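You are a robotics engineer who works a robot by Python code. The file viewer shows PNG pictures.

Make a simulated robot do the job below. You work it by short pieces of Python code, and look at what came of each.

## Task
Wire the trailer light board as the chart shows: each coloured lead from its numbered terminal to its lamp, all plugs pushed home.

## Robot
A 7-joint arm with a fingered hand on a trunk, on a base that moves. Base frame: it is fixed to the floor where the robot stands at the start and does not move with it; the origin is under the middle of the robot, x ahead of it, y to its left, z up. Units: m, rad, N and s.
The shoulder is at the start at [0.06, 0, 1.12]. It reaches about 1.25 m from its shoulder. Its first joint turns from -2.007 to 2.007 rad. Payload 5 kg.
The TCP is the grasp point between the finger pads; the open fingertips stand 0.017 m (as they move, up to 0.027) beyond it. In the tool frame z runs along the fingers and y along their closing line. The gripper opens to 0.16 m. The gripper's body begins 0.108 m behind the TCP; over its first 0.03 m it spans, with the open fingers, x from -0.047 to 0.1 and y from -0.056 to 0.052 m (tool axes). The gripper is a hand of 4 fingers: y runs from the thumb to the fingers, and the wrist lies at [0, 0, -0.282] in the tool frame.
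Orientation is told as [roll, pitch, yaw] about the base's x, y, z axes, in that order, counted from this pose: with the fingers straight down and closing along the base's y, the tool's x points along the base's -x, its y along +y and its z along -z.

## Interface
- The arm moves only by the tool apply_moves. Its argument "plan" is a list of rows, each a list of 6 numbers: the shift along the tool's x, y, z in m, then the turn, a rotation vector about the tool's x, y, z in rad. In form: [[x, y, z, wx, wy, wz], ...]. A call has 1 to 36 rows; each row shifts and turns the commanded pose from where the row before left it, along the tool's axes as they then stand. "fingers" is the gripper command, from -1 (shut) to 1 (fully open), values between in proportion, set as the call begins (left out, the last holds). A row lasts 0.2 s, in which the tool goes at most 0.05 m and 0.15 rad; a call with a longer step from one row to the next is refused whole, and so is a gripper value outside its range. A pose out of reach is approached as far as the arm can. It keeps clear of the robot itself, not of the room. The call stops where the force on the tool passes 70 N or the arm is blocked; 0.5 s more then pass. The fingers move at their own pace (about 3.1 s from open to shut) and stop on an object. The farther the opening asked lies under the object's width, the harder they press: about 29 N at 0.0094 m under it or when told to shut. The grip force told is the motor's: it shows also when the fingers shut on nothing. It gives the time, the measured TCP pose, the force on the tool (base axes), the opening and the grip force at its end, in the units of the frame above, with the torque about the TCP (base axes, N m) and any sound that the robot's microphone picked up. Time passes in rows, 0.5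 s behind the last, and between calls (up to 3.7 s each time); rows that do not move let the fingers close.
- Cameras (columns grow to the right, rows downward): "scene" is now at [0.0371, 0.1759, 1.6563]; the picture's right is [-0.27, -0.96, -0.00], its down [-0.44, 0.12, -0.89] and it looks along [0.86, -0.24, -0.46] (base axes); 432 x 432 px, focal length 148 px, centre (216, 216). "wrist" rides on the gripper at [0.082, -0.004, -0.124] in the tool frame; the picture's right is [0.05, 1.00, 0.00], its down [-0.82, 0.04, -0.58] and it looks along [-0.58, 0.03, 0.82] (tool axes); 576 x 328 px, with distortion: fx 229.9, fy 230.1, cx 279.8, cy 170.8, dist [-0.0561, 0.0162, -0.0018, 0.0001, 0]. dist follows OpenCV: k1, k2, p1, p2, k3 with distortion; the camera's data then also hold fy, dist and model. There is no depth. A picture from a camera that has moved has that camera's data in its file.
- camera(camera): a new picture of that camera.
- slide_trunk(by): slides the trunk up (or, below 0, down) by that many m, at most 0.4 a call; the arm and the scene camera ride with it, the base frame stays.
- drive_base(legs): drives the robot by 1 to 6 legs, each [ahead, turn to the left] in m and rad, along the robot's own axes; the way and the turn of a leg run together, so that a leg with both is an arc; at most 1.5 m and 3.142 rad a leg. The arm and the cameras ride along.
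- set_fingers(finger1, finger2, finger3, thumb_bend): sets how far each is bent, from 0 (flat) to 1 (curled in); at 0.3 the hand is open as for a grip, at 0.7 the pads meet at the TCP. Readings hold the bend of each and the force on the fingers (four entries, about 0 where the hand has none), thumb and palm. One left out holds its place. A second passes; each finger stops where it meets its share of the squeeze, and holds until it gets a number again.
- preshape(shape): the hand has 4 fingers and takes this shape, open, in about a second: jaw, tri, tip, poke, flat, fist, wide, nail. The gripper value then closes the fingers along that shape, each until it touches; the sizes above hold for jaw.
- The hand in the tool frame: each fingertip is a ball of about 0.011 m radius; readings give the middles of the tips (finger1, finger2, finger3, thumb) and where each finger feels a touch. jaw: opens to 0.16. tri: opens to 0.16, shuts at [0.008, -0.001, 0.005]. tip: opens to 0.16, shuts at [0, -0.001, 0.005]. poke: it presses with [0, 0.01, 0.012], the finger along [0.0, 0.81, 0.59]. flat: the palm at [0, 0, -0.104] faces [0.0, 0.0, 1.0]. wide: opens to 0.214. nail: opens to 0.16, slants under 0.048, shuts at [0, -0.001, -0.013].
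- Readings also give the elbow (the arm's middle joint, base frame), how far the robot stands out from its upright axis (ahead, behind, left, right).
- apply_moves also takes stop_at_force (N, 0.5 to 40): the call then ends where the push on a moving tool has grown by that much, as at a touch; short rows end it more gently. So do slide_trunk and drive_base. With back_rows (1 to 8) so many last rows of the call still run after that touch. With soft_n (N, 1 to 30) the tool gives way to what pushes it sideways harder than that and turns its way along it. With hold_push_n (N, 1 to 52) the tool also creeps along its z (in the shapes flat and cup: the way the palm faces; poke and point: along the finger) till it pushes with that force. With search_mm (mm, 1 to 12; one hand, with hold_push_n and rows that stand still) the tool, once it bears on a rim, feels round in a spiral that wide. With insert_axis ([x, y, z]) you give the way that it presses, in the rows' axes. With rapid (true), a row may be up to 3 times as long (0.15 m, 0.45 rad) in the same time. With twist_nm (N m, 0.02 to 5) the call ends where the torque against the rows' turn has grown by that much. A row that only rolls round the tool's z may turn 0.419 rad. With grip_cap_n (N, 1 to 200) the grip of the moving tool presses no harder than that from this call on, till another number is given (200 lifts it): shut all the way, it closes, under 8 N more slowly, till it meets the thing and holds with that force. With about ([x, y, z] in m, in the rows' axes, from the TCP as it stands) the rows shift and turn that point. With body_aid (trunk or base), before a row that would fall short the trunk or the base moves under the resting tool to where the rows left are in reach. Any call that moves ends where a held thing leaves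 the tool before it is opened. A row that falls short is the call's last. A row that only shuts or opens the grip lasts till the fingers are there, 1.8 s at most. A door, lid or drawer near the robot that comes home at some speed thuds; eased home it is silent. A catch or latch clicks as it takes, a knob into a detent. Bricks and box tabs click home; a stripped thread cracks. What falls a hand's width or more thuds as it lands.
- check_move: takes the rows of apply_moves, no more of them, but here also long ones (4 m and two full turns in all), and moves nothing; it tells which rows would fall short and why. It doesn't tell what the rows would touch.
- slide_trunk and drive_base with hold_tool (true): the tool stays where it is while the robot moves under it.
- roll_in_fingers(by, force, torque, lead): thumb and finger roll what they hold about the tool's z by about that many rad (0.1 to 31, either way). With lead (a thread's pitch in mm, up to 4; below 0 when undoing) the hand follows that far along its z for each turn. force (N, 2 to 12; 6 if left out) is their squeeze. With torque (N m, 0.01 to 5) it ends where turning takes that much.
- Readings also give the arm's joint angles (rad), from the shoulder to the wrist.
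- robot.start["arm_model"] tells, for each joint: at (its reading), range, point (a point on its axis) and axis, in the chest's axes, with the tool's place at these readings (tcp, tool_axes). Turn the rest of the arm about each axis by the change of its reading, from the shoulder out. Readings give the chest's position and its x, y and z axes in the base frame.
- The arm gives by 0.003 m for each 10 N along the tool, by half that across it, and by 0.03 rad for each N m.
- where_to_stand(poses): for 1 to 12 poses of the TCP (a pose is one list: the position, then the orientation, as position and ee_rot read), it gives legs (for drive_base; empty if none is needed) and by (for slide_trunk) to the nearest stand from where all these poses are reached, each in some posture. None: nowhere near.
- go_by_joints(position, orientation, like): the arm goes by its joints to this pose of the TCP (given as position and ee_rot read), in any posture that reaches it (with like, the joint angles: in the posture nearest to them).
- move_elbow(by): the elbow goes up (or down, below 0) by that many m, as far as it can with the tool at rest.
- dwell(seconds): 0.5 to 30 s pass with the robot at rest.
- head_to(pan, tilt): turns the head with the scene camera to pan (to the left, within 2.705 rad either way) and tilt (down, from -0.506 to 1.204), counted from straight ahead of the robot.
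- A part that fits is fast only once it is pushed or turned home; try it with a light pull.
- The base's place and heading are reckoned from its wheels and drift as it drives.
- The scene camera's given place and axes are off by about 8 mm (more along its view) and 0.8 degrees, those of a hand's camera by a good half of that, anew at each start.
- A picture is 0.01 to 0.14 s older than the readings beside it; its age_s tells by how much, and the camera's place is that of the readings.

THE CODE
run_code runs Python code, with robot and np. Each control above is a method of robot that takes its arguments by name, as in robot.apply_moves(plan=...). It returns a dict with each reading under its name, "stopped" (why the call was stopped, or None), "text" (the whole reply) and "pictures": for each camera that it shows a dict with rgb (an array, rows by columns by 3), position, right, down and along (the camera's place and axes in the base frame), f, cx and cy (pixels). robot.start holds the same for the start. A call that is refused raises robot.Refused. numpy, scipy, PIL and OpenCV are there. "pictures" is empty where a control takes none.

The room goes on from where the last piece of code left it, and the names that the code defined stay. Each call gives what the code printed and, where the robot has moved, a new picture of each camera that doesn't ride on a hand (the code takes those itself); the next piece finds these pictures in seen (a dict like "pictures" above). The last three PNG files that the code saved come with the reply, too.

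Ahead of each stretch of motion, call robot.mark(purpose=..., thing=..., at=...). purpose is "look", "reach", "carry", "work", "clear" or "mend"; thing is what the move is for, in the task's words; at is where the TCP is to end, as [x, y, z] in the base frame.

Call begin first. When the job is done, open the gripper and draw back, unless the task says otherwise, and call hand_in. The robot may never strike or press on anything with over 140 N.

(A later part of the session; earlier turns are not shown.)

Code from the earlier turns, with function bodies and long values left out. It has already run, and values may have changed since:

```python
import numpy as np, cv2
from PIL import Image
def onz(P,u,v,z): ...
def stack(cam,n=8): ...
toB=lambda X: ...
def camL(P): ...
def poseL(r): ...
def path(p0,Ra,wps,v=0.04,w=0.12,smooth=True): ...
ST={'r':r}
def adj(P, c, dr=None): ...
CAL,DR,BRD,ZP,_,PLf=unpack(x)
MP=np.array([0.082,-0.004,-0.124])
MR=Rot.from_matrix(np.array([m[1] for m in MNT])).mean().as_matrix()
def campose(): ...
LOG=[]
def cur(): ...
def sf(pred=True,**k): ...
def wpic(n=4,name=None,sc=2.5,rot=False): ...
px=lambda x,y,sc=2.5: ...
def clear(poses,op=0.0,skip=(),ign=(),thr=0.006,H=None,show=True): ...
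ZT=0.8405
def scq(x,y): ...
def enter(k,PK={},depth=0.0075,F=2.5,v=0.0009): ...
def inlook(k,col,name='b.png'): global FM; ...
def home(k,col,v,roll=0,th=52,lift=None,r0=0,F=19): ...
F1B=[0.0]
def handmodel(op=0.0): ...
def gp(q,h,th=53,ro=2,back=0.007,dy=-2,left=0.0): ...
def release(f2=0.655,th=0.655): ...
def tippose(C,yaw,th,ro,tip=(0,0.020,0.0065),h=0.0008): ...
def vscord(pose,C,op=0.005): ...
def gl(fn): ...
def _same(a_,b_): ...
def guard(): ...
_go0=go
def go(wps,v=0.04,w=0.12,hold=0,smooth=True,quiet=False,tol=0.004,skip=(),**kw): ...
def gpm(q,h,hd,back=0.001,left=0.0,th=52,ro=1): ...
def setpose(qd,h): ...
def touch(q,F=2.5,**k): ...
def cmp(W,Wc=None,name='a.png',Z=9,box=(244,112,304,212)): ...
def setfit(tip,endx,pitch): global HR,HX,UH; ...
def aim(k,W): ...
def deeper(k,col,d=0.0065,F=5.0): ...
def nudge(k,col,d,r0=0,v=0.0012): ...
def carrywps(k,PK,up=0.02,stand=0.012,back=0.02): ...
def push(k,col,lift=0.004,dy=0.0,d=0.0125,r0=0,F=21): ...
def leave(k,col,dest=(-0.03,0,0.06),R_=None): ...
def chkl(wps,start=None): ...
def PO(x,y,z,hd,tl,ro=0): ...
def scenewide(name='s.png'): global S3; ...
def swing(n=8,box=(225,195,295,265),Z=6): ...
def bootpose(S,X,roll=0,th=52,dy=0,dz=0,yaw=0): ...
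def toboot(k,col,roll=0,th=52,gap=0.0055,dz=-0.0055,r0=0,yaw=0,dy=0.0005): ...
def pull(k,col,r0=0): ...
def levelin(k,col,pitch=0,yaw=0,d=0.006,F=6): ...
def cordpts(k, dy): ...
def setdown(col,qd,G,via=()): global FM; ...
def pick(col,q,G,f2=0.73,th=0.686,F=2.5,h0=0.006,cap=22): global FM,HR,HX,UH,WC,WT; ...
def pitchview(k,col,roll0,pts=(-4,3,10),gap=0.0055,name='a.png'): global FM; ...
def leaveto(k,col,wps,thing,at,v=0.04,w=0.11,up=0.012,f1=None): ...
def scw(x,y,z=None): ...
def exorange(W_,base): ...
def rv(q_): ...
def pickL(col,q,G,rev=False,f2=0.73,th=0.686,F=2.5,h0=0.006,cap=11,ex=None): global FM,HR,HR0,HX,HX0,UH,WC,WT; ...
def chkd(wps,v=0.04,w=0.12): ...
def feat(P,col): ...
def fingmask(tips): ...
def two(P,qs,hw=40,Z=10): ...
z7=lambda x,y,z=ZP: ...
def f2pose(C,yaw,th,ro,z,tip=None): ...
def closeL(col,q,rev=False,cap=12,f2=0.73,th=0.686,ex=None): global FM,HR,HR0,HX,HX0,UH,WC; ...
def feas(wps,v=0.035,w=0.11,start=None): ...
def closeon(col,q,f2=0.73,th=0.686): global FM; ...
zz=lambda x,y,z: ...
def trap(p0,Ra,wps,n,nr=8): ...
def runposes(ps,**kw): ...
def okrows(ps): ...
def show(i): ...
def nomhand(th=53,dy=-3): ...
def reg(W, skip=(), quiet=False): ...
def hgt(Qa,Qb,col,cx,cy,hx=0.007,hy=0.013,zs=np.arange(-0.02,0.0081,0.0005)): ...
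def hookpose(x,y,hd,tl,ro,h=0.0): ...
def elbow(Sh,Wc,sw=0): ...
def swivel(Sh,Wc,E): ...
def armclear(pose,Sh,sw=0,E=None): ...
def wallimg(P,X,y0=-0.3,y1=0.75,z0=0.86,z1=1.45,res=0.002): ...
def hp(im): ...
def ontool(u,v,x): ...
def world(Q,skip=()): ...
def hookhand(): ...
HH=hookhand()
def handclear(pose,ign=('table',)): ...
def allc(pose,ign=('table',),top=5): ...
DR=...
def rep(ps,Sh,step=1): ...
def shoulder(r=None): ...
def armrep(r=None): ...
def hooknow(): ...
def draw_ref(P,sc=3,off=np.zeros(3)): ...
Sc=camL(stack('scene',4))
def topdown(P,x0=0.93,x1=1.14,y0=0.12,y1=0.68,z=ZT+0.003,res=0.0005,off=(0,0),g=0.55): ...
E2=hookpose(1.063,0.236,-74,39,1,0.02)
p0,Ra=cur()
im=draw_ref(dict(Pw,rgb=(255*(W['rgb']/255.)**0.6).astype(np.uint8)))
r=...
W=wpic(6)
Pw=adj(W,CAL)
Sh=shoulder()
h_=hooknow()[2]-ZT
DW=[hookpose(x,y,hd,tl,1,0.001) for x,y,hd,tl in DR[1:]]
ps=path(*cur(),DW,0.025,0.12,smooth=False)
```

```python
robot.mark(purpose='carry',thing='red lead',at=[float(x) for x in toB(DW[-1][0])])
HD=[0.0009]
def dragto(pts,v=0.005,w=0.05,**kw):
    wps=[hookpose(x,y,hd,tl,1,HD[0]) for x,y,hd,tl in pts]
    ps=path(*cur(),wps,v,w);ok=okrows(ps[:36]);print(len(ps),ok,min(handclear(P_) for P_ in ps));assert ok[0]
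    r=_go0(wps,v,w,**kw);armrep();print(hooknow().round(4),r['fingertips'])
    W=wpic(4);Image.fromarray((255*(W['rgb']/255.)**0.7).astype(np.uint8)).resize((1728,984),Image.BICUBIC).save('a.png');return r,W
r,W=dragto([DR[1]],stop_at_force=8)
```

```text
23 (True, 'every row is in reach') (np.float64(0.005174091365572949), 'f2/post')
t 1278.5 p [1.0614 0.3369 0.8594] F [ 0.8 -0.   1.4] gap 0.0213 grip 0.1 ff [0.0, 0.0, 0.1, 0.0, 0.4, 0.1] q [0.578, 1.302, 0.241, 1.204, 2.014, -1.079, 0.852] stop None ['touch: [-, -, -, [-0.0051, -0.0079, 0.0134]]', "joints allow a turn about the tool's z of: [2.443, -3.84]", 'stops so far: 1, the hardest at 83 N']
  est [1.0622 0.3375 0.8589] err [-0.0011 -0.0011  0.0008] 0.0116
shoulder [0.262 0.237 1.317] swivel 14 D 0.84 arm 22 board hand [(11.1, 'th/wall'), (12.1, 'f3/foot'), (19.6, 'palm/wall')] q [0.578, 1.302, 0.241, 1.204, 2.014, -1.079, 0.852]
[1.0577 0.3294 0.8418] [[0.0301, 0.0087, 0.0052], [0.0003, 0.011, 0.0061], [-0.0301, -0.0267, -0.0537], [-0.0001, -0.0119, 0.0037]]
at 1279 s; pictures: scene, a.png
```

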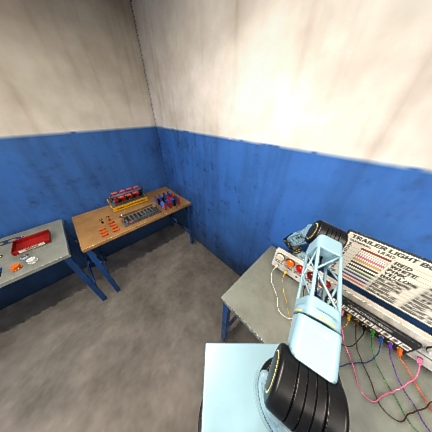

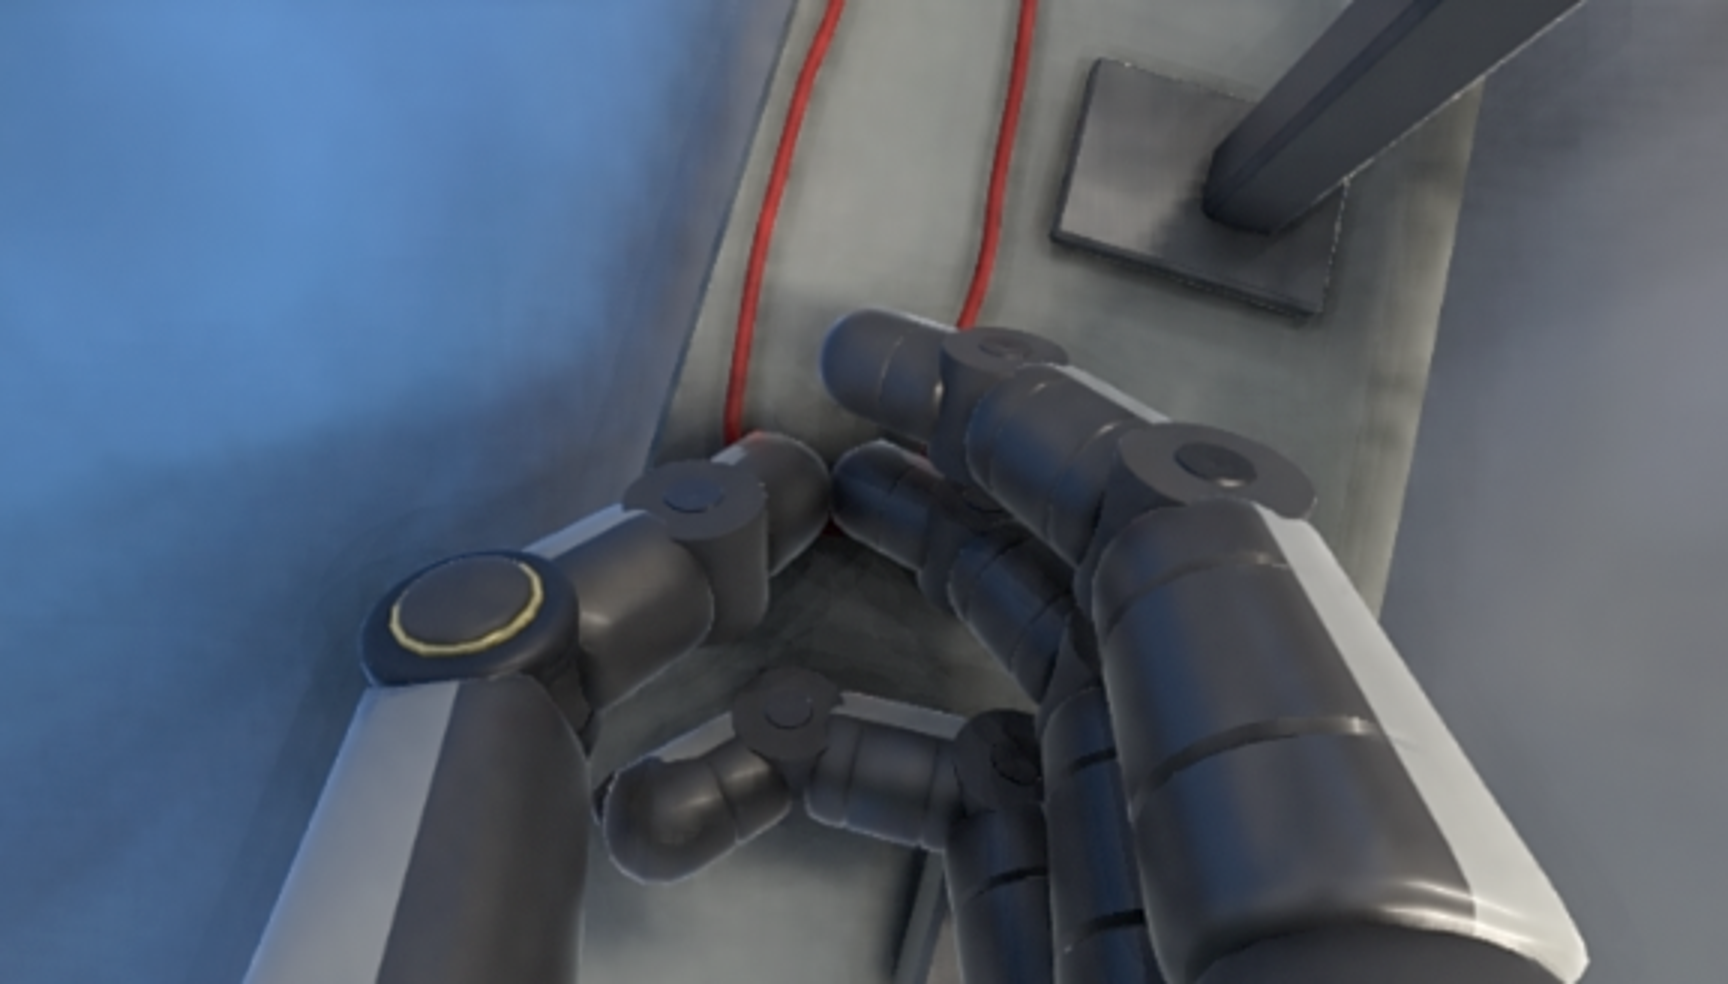

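```python
HD[0]=0.0003
r,W=dragto([(1.056,0.45,-78,38),(1.052,0.50,-75,37)],stop_at_force=8)
```

```text
37 (True, 'every row is in reach') (np.float64(0.008708222539707624), 'f2/foot')
t 1286.8 p [1.0552 0.5052 0.8589] F [ 1.2 -2.   6.3] gap 0.0218 grip 0.0 ff [0.1, 0.0, 0.0, 0.0, 0.1, 0.0] q [0.414, 1.407, 0.337, 0.946, 2.082, -1.237, 0.803] stop None ["joints allow a turn about the tool's z of: [2.443, -3.84]", 'stops so far: 1, the hardest at 83 N']
  est [1.0559 0.5062 0.8591] err [-0.0012 -0.0023  0.0007] 0.0007
shoulder [0.262 0.237 1.317] swivel 20 D 0.894 arm 58 wall hand [(18.5, 'th/wall'), (26.3, 'palm/wall'), (33.1, 'f2/board')] q [0.414, 1.407, 0.337, 0.946, 2.082, -1.237, 0.803]
[1.0515 0.4987 0.8417] [[0.0301, 0.0087, 0.0052], [-0.0001, 0.0095, 0.0061], [-0.0301, -0.0267, -0.0537], [-0.0001, -0.0119, 0.0037]]
at 1287 s; pictures: scene, a.png
```

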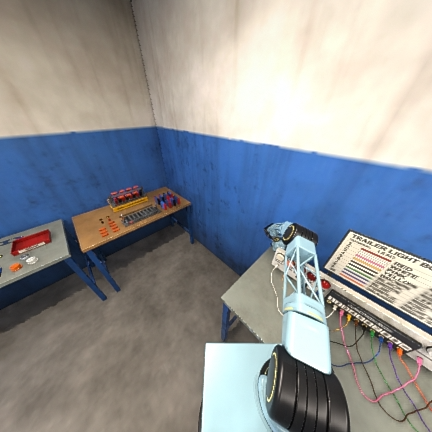

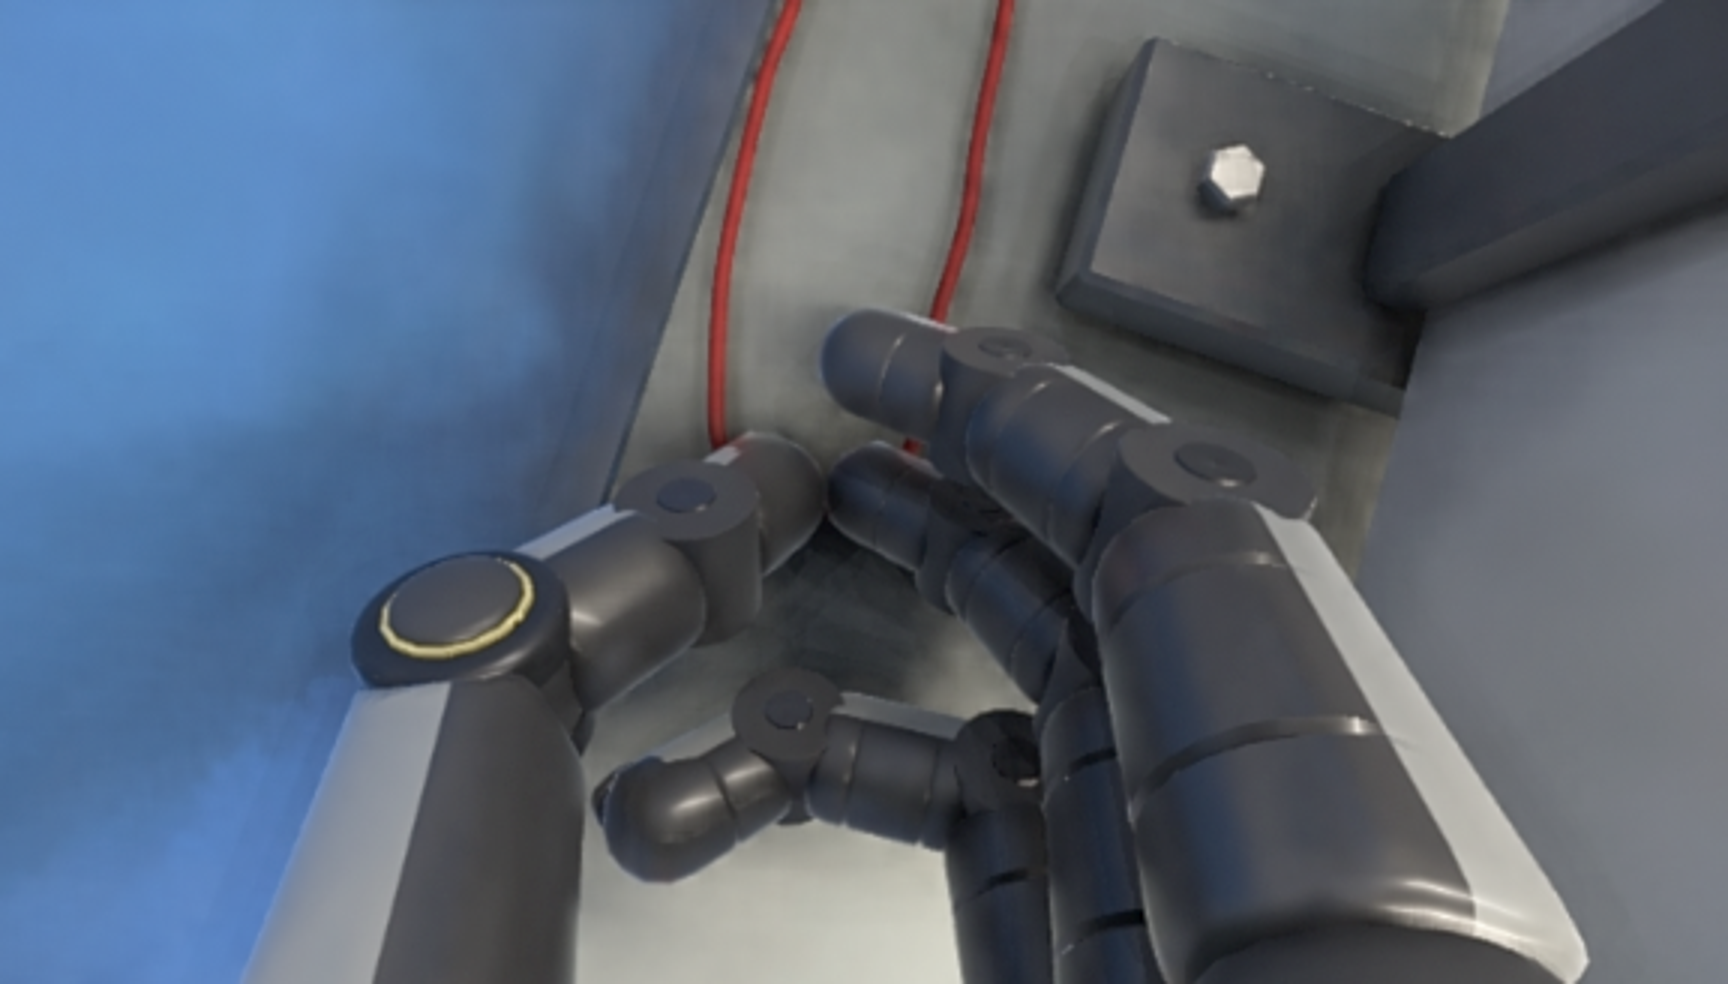

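```python
def lowest(pose):
    o=[]
    for n,A in HH.items():
        Q=A[:,:3]@pose[1].T+pose[0];z=Q[:,2]-A[:,3]-ZT;j=z.argmin();o.append((n,round(z[j]*1000,1),A[j].round(3)))
    return o
for x in lowest(cur()):print(x)
print(ST['r']['text'])
for tl in(39,37,35,33):print(tl,[(a,b) for a,b,c in lowest(hookpose(1,0.6,-70,tl,1,0))])
```

```text
('f1', np.float64(23.0), array([0.03 , 0.012, 0.003, 0.011]))
('f2', np.float64(1.6), array([-0.006,  0.006,  0.017,  0.   ]))
('f3', np.float64(20.0), array([-0.03 , -0.008, -0.038,  0.011]))
('th', np.float64(-0.2), array([-0.008, -0.014,  0.018,  0.   ]))
('palm', np.float64(75.7), array([-0.047,  0.052, -0.108,  0.   ]))
('cam', np.float64(164.0), array([ 0.062, -0.025, -0.135,  0.   ]))
('wrist', np.float64(109.3), array([ 0.   ,  0.   , -0.17 ,  0.045]))
t: 1286.8
position: [0.8824, 0.1807, 0.8589]
ee_rot: [-0.022, 0.646, 2.892]
force: [2.3, 0.1, 6.3]
moment: [0.05, -0.09, -0.02]
finger_gap: 0.0218
grasp_force: 0.0
shape: fingers
bend: [0.71, 0.7, 1.0, 0.7]
finger forces: [0.1, 0.0, 0.0, 0.0, 0.1, 0.0]
fingertips: [[0.0301, 0.0087, 0.0052], [-0.0001, 0.0095, 0.0061], [-0.0301, -0.0267, -0.0537], [-0.0001, -0.0119, 0.0037]]
joint angles: [0.414, 1.407, 0.337, 0.946, 2.082, -1.237, 0.803]
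elbow: [0.7873, -0.15, 1.3571]
joints allow a turn about the tool's z of: [2.443, -3.84]
trunk travel left (down, up): [-0.673, 0.317]
robot x, y, heading: [0.7589, -0.7024, 1.863]
stands out: [0.957, 0.31, 0.35, 0.409]
chest position: [0.756, -0.7018, 1.3174]
chest axes: [[-0.2858, 0.9583, 0.0002], [-0.9583, -0.2858, -0.0001], [0.0, -0.0003, 1.0]]
head pan, tilt: [0.0, 0.621]
stops so far: 1, the hardest at 83 N
39 [('f1', np.float64(22.5)), ('f2', np.float64(0.4)), ('f3', np.float64(17.0)), ('th', np.float64(-1.4)), ('palm', np.float64(70.6)), ('cam', np.float64(161.4)), ('wrist', np.float64(104.3))]
37 [('f1', np.float64(21.8)), ('f2', np.float64(0.4)), ('f3', np.float64(18.8)), ('th', np.float64(-1.4)), ('palm', np.float64(74.4)), ('cam', np.float64(162.9)), ('wrist', np.float64(108.1))]
35 [('f1', np.float64(21.1)), ('f2', np.float64(0.4)), ('f3', np.float64(20.7)), ('th', np.float64(-1.3)), ('palm', np.float64(78.2)), ('cam', np.float64(163.9)), ('wrist', np.float64(111.8))]
33 [('f1', np.float64(20.4)), ('f2', np.float64(0.4)), ('f3', np.float64(22.5)), ('th', np.float64(-1.3)), ('palm', np.float64(81.8)), ('cam', np.float64(163.4)), ('wrist', np.float64(115.3))]
at 1287 s; pictures: none, as the robot has not moved
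```

```python
HD[0]=hooknow()[2]-ZT-0.0001
r,W=dragto([(1.05,0.545,-71,36),(1.03,0.595,-61,35),(0.975,0.615,-47,35)],v=0.009,w=0.06)
```

```text
20 (True, 'every row is in reach') (np.float64(0.018804604977448805), 'th/wall')
t 1291.3 p [0.9756 0.6239 0.8596] F [ 1.6 -1.2  5.5] gap 0.022 grip 0.7 ff [0.1, 0.0, 0.1, 0.0, 0.4, 0.0] q [0.29, 1.269, 0.326, 1.302, 1.876, -0.974, 0.815] stop None ['touch: [-, -, -, [-0.0063, -0.0134, 0.0176]]', "joints allow a turn about the tool's z of: [2.618, -3.84]", 'stops so far: 1, the hardest at 83 N']
  est [0.9759 0.6241 0.8594] err [-0.0002  0.0006  0.0004] 0.0059
shoulder [0.262 0.237 1.323] swivel 19 D 0.816 arm 137 board hand [(23.4, 'f1/board'), (42.6, 'f2/board'), (47.5, 'palm/board')] q [0.29, 1.269, 0.326, 1.302, 1.876, -0.974, 0.815]
[0.9751 0.6158 0.8418] [[0.0301, 0.0087, 0.0052], [-0.0001, 0.0095, 0.0061], [-0.0301, -0.0267, -0.0537], [0.0003, -0.0131, 0.0042]]
at 1291 s; pictures: scene, a.png
```

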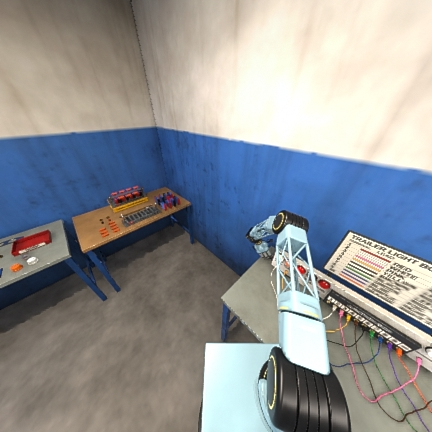

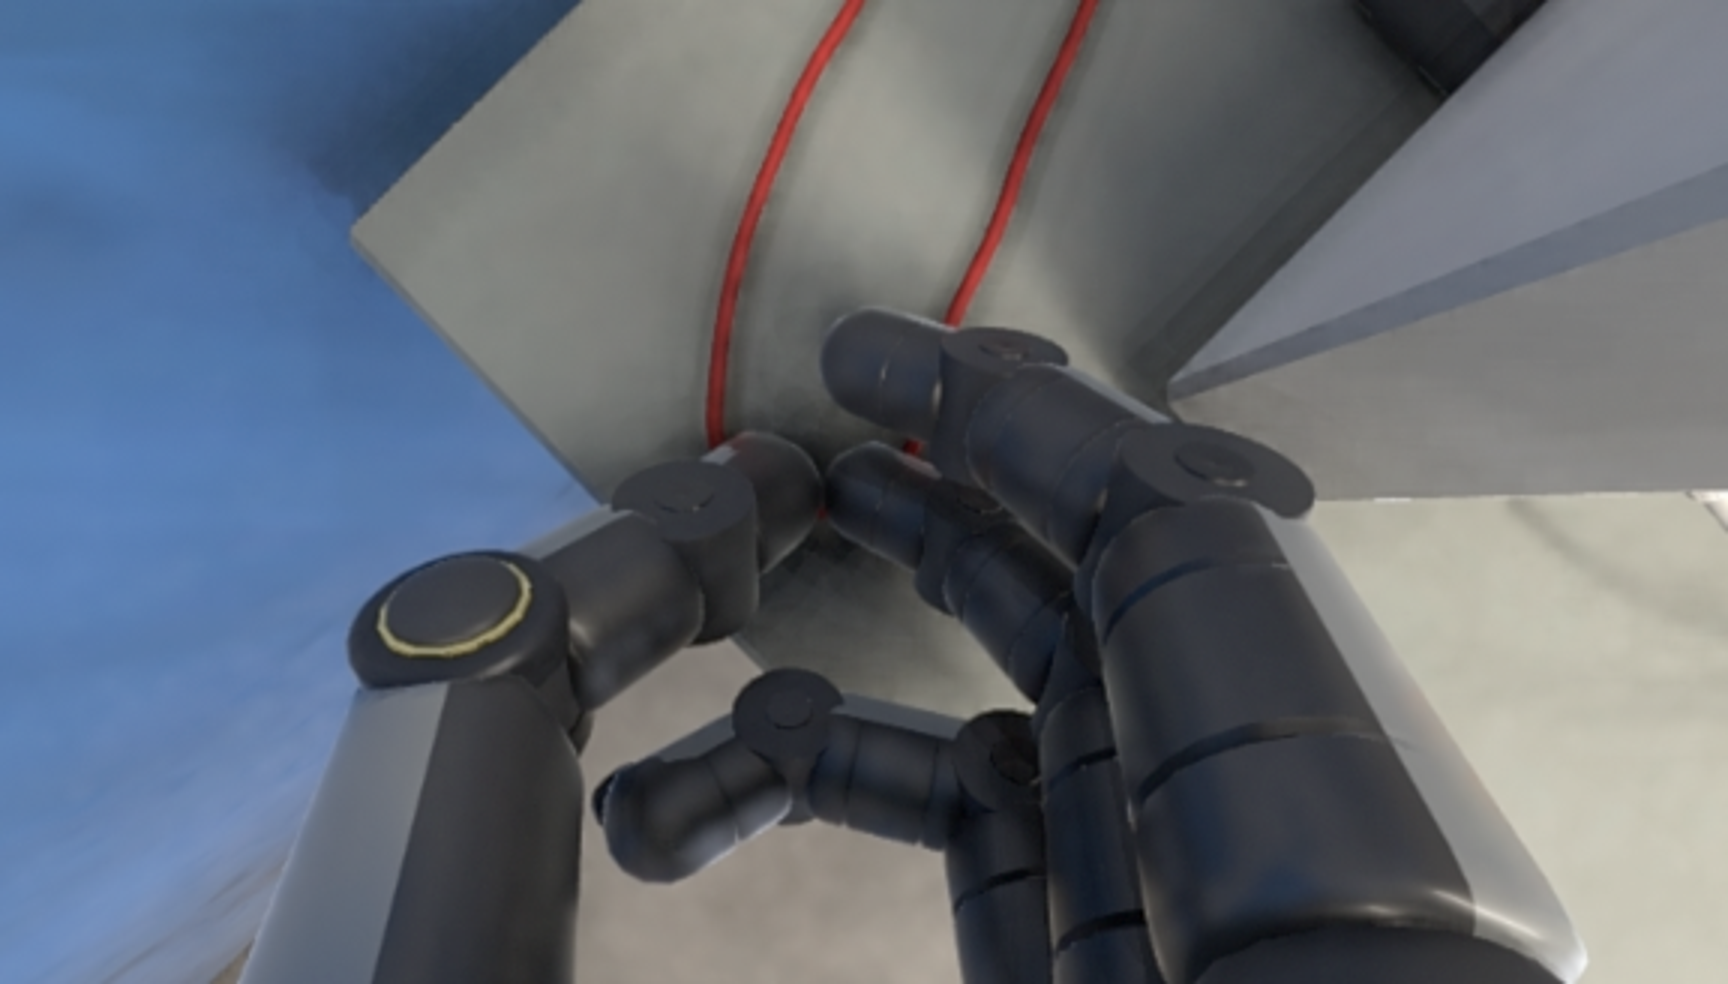

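```python
Pw=adj(W,CAL)
print('corner',onz(Pw,*px(352,238,3),ZT).round(4),'edge',onz(Pw,*px(600,497,3),ZT).round(4),onz(Pw,*px(762,668,3),ZT).round(4),'board end',onz(Pw,*px(1170,395,3),0.862).round(4))
HD[0]=hooknow()[2]-ZT-0.0001
r,W=dragto([(0.88,0.617,-31,35),(0.78,0.612,-15,35)],v=0.009,w=0.06)
```

```text
corner [1.1054 0.6616 0.8405] edge [1.0166 0.6621 0.8405] [0.9601 0.6633 0.8405] board end [0.942  0.5571 0.862 ]
25 (True, 'every row is in reach') (np.float64(0.020448285806655933), 'f1/board')
t 1296.6 p [0.775  0.6183 0.8598] F [1.  0.2 4.3] gap 0.022 grip 0.1 ff [0.0, 0.0, 0.0, 0.0, 0.1, 0.0] q [0.143, 1.058, 0.255, 1.984, 1.237, -0.766, 1.292] stop None ["joints allow a turn about the tool's z of: [2.269, -6.283]", 'stops so far: 1, the hardest at 83 N']
  est [0.7759 0.6186 0.8597] err [-0.0012 -0.0011  0.0005] 0.0054
shoulder [0.262 0.237 1.323] swivel 14 D 0.598 arm 188 table hand [(91.4, 'f1/plugs'), (108.4, 'cam/lamp'), (109.0, 'f1/board')] q [0.143, 1.058, 0.255, 1.984, 1.237, -0.766, 1.292]
[0.7797 0.6112 0.8421] [[0.0301, 0.0087, 0.0052], [-0.0001, 0.0095, 0.0061], [-0.0301, -0.0267, -0.0537], [0.0003, -0.0131, 0.0042]]
at 1297 s; pictures: scene, a.png
```

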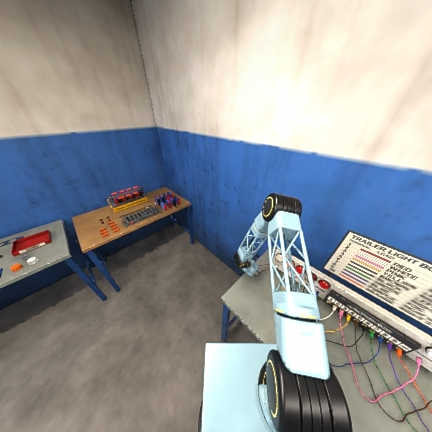

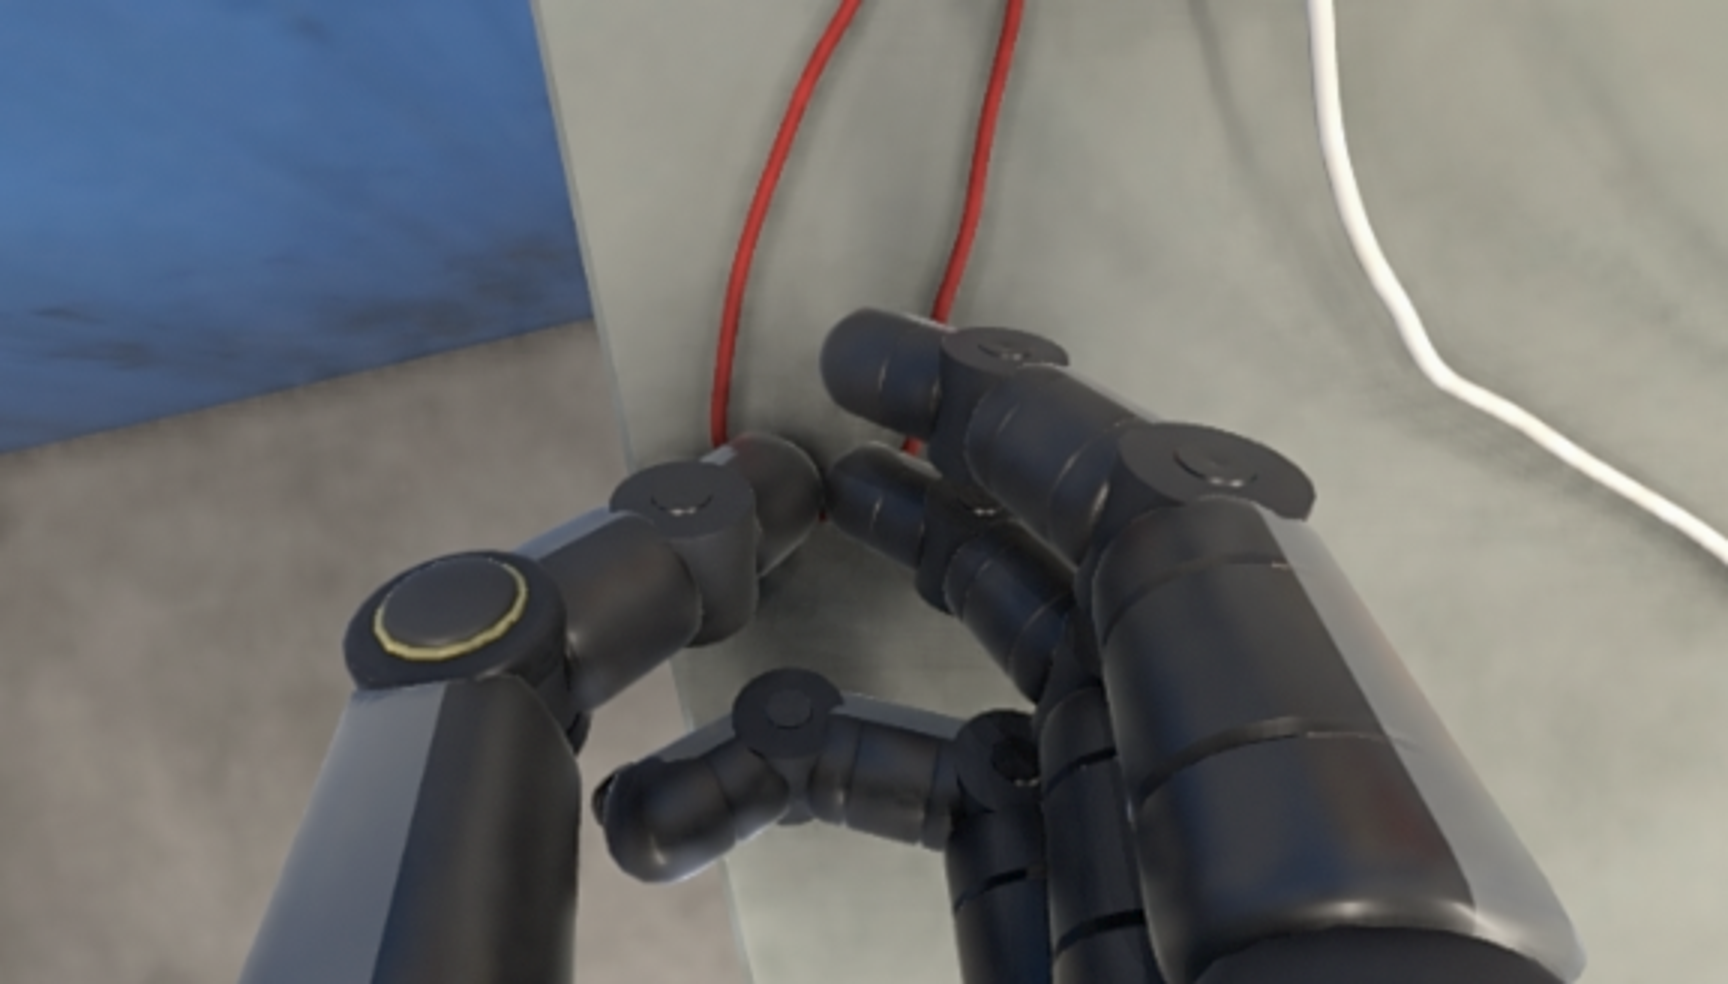

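```python
HD[0]=hooknow()[2]-ZT-0.0003
r,W=dragto([(0.64,0.612,-4,35),(0.54,0.595,4,35)],v=0.011,w=0.06)
def scview(name='b.png',x0=0.44,x1=1.0,y0=0.1,y1=0.7,res=0.0006,n=8):
    global Sc
    Sc=camL(stack('scene',n));Image.fromarray(topdown(Sc,x0,x1,y0,y1,ZT+0.005,res,g=1.0)).save(name)
scview()
```

```text
25 (True, 'every row is in reach') (np.float64(0.09393135504941057), 'f1/plugs')
t 1301.9 p [0.5348 0.6    0.8593] F [1.1 0.4 4.9] gap 0.022 grip 0.0 ff [0.0, 0.0, 0.0, 0.1, 0.1, 0.1] q [-0.063, 1.093, 0.384, 2.391, 0.948, -1.063, 1.669] stop None ["joints allow a turn about the tool's z of: [2.094, -6.283]", 'stops so far: 1, the hardest at 83 N']
  est [0.5345 0.6006 0.8595] err [ 0.0007 -0.0008 -0.0001] 0.0043
shoulder [0.262 0.237 1.323] swivel 23 D 0.433 arm 201 table hand [(294.4, 'f1/plugs'), (319.9, 'f2/plugs'), (325.9, 'th/plugs')] q [-0.063, 1.093, 0.384, 2.391, 0.948, -1.063, 1.669]
[0.5404 0.5948 0.8419] [[0.0301, 0.0087, 0.0052], [-0.0001, 0.0095, 0.0061], [-0.0301, -0.0267, -0.0537], [-0.0002, -0.012, 0.0036]]
at 1302 s; pictures: scene, a.png, b.png
```

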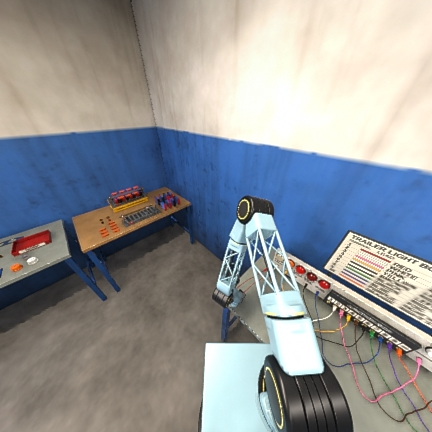

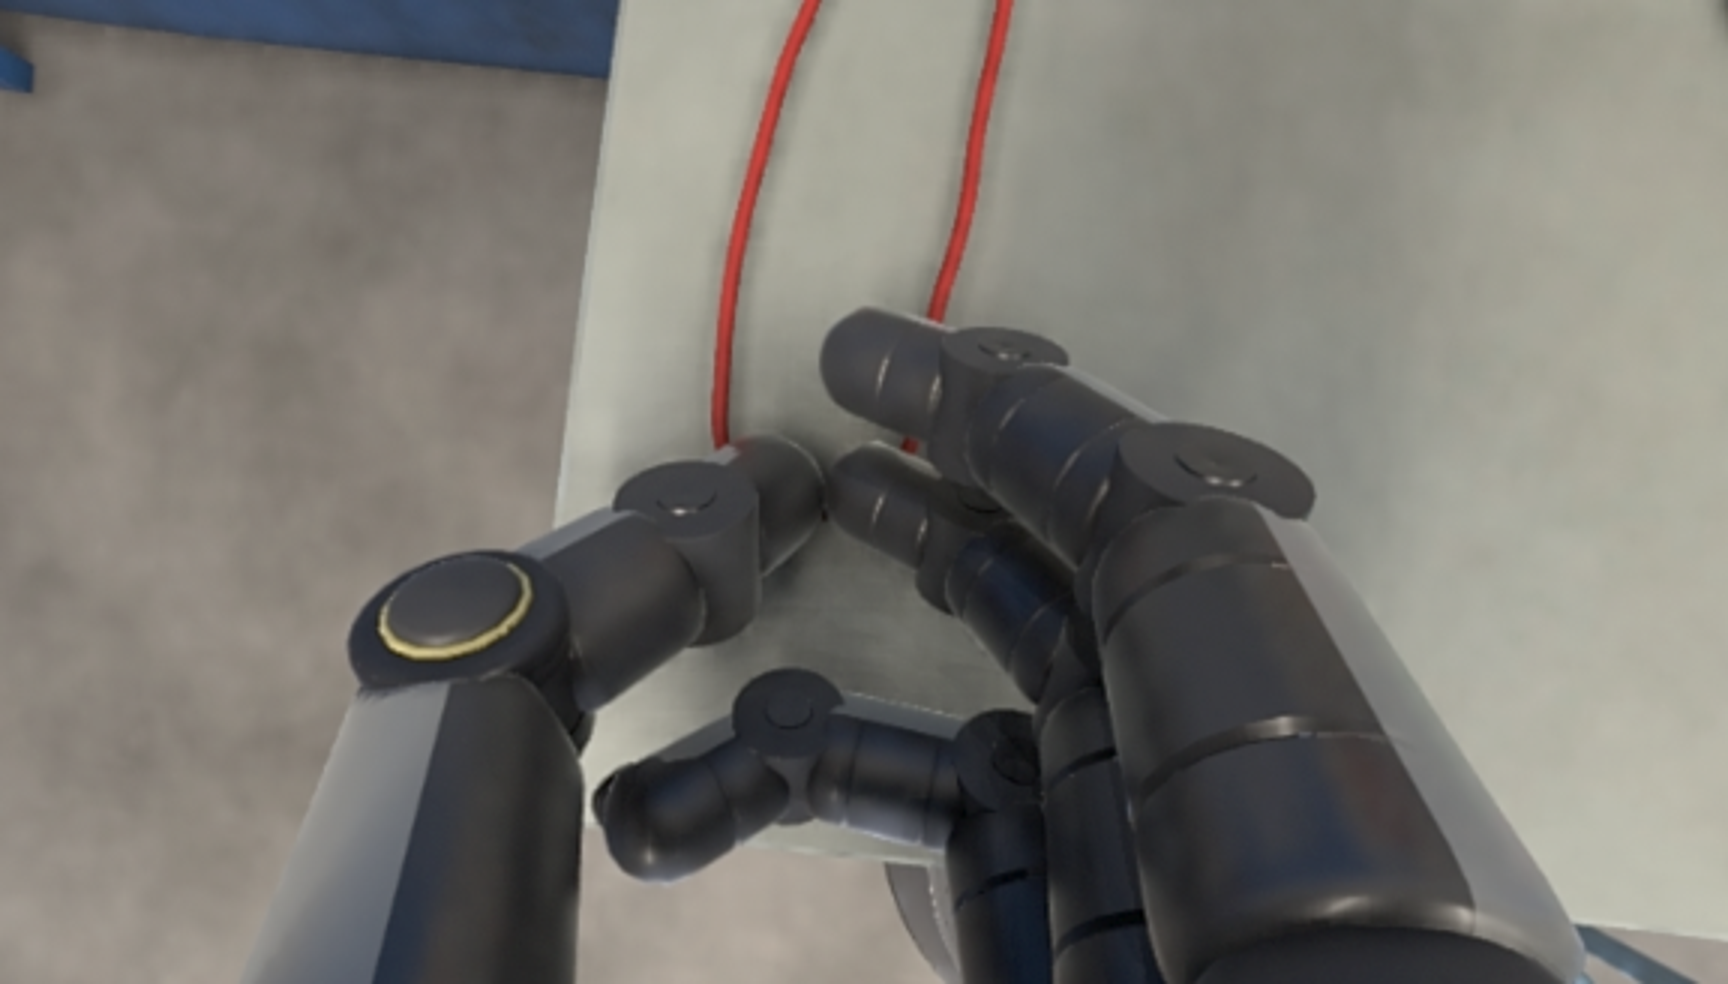

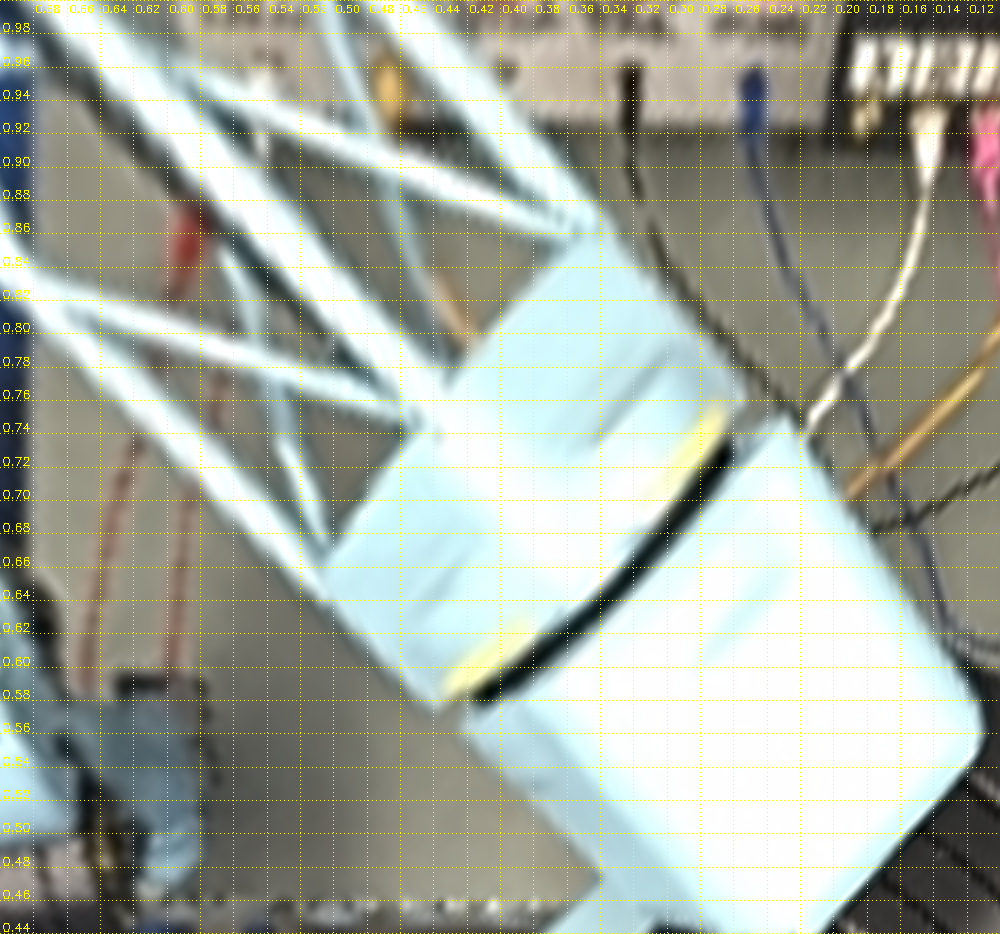

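```python
Pw=adj(W,CAL)
print('front',onz(Pw,*px(900,860,3),ZT).round(4),onz(Pw,*px(1700,935,3),ZT).round(4),'left',onz(Pw,*px(618,5,3),ZT).round(4),onz(Pw,*px(556,520,3),ZT).round(4))
def camat(pose,Wref):
    Q=dict(Wref);Q['position']=pose[0]+pose[1]@MP;M=pose[1]@MR;Q['right'],Q['down'],Q['along']=M.T;return adj(Q,CAL)
Pold=camat(LOG[-2][2][1],W);print(LOG[-2][2][1][0])
for uv in[(1445,380),(1560,450),(1728,555)]:print(onz(Pold,*px(*uv,3),ZT+0.003).round(3))
for uv,h in[((1320,0),0.035),((1335,150),0.02),((1380,270),0.01)]:print(onz(Pold,*px(*uv,3),ZT+h).round(3))
for pts in([(0.485,0.58,6,35)],[(0.50,0.58,6,33),(0.482,0.54,8,30),(0.482,0.50,8,28)],[(0.50,0.58,0,33),(0.482,0.54,-5,30),(0.482,0.47,-5,25)]):
    wps=[hookpose(x,y,hd,tl,1,0.001) for x,y,hd,tl in pts];print(pts,feas(wps,0.01,0.06),np.linalg.norm(wps[-1][0]-0.282*wps[-1][1][:,2]-shoulder()).round(3))
```

```text
front [0.4513 0.574  0.8405] [0.4499 0.3668 0.8405] left [0.6511 0.6656 0.8405] [0.5245 0.6655 0.8405]
[0.7765 0.6181 0.8599]
[0.773 0.463 0.844]
[0.749 0.438 0.844]
[0.714 0.401 0.844]
[0.852 0.5   0.876]
[0.828 0.492 0.86 ]
[0.802 0.479 0.85 ]
[(0.485, 0.58, 6, 35)] (True, 8, 'every row is in reach') 0.406
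[(0.5, 0.58, 6, 33), (0.482, 0.54, 8, 30), (0.482, 0.5, 8, 28)] (False, 15, 'would fall short: row 12, 13, 14 (row 12: joint 4 at its end (1 is at the shoulder); short by 0.009 m and 0.0 rad; the last pose is in reach with the trunk moved by 0.05 m; with body_aid the robot looks for a place from which the rows are in reach)') 0.337
[(0.5, 0.58, 0, 33), (0.482, 0.54, -5, 30), (0.482, 0.47, -5, 25)] (False, 18, 'would fall short: row 15, 16, 17 (row 15: joint 4 at its end (1 is at the shoulder); short by 0.01 m and 0.017 rad; the last pose is in reach with the trunk moved by 0.05 m; with body_aid the robot looks for a place from which the rows are in reach)') 0.336
at 1302 s; pictures: scene
```

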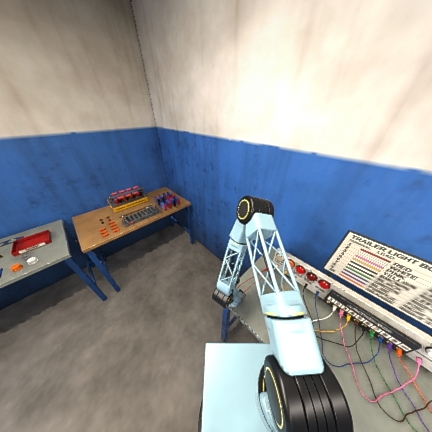

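```python
HD[0]=hooknow()[2]-ZT-0.0002
r=_go0([hookpose(0.479,0.587,5,35,1,HD[0])],0.011,0.06,quiet=True);print(r['stopped'],hooknow())
robot.mark(purpose='clear',thing='red lead',at=[float(x) for x in toB(hookpose(0.60,0.585,0,42,1.5,0.07)[0])])
r=_go0([hookpose(0.495,0.588,5,35,1,0.005),hookpose(0.52,0.588,3,38,1,0.035),hookpose(0.66,0.58,-3,50,2,0.075)],0.025,0.08)
r=sf(finger1=0.0,finger2=0.652,thumb_bend=0.662)
W=wpic(4,'a.png',2.5);scview()
```

```text
None [0.4788 0.5864 0.8417]
t 1305.0 p [0.4822 0.592  0.8631] F [ 0.3 -0.1 -0.6] gap 0.0217 grip 0.1 ff [0.0, 0.0, 0.0, 0.0, 0.0, 0.1] q [-0.134, 1.122, 0.429, 2.44, 0.991, -1.136, 1.742] stop stopped in row 3: the held thing left the tool; the commanded pose is now the measured one ["joints allow a turn about the tool's z of: [1.92, -6.283]", 'stops so far: 1, the hardest at 83 N', 'stopped in row 3: the held thing left the tool; the commanded pose is now the measured one']
  est [0.4823 0.5919 0.8624] err [-0.1683  0.0055 -0.0681] 0.2989
t 1306.2 p [0.4822 0.5924 0.8628] F [-0.3  0.3  0.3] gap 0.0576 grip 0.1 ff [0.0, 0.0, 0.0, 0.0, 0.1, 0.0] q [-0.134, 1.122, 0.431, 2.438, 0.99, -1.136, 1.74] stop None ['mean force: [0.06, 0.21, -0.07]', 'stops so far: 1, the hardest at 83 N']
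   [[0.0301, 0.0455, 0.0121], [0.0006, 0.0196, 0.0063], [-0.0301, -0.0267, -0.0537], [-0.0001, -0.0197, 0.0041]] [0.52, 0.65, 1.0, 0.66]
at 1306 s; pictures: scene, a.png, b.png
```

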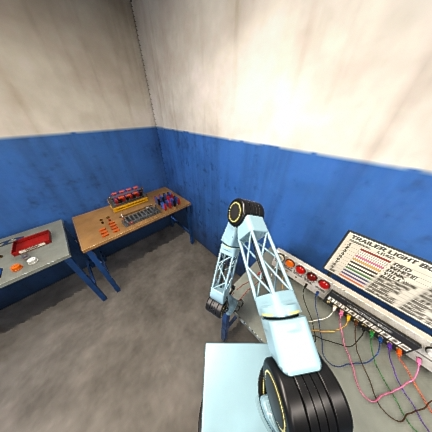

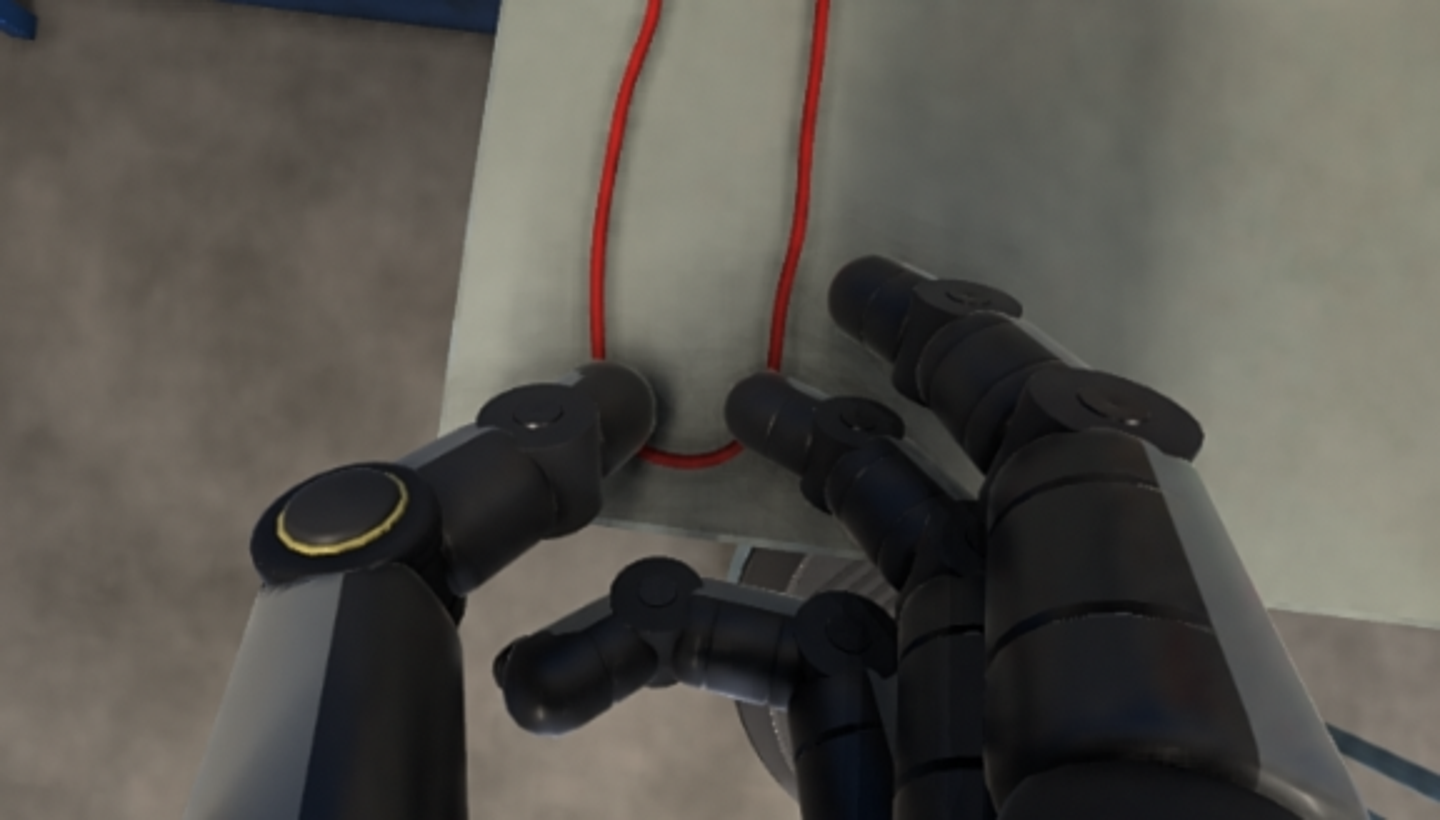

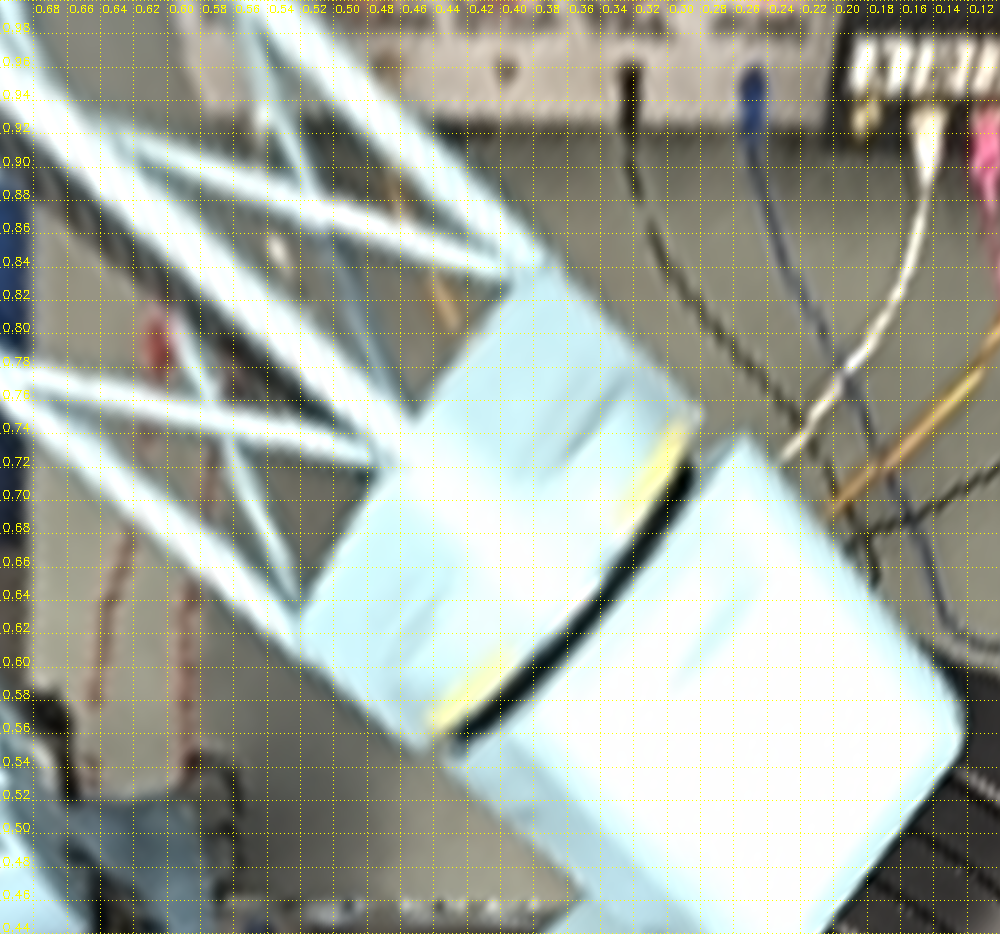

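```python
G=dict(th=53,ro=2.5,dy=-3,back=0.007);F1B[0]=0
q=np.array([0.785,0.578,np.radians(-8)])
p0,Ra=cur();wps=[(p0+[0.008,0,0.022],Ra),gp(q,0.06,**G)]
print(feas(wps,0.03,0.1),clear(path(p0,Ra,wps,0.03,0.1),0.004,show=False))
robot.mark(purpose='reach',thing='red lead plug',at=[float(x) for x in toB(gp(q,0.0,**G)[0])])
r=go(wps,0.03,0.1);print(r['fingertips'],r['bend']);W=wpic(4,'a.png',2.5)
```

```text
(True, 13, 'every row is in reach') 0.011330304175481642
t 1309.4 p [0.7739 0.5777 0.9163] F [ 0.3 -0.2  1.3] gap 0.1362 grip 0.1 ff [0.0, 0.0, 0.0, 0.0, 0.0, 0.1] q [0.059, 1.033, 0.194, 2.157, 1.023, -1.086, 1.564] stop None ["joints allow a turn about the tool's z of: [2.269, -6.283]", 'stops so far: 1, the hardest at 83 N']
  est [0.7736 0.5778 0.9163] err [ 0.0005 -0.     -0.0009] 0.0031
[[0.0297, 0.1262, -0.0162], [0.0006, 0.0196, 0.0063], [-0.0301, -0.0267, -0.0537], [-0.0001, -0.0197, 0.0041]] [0.0, 0.65, 1.0, 0.66]
at 1309 s; pictures: scene, a.png
```

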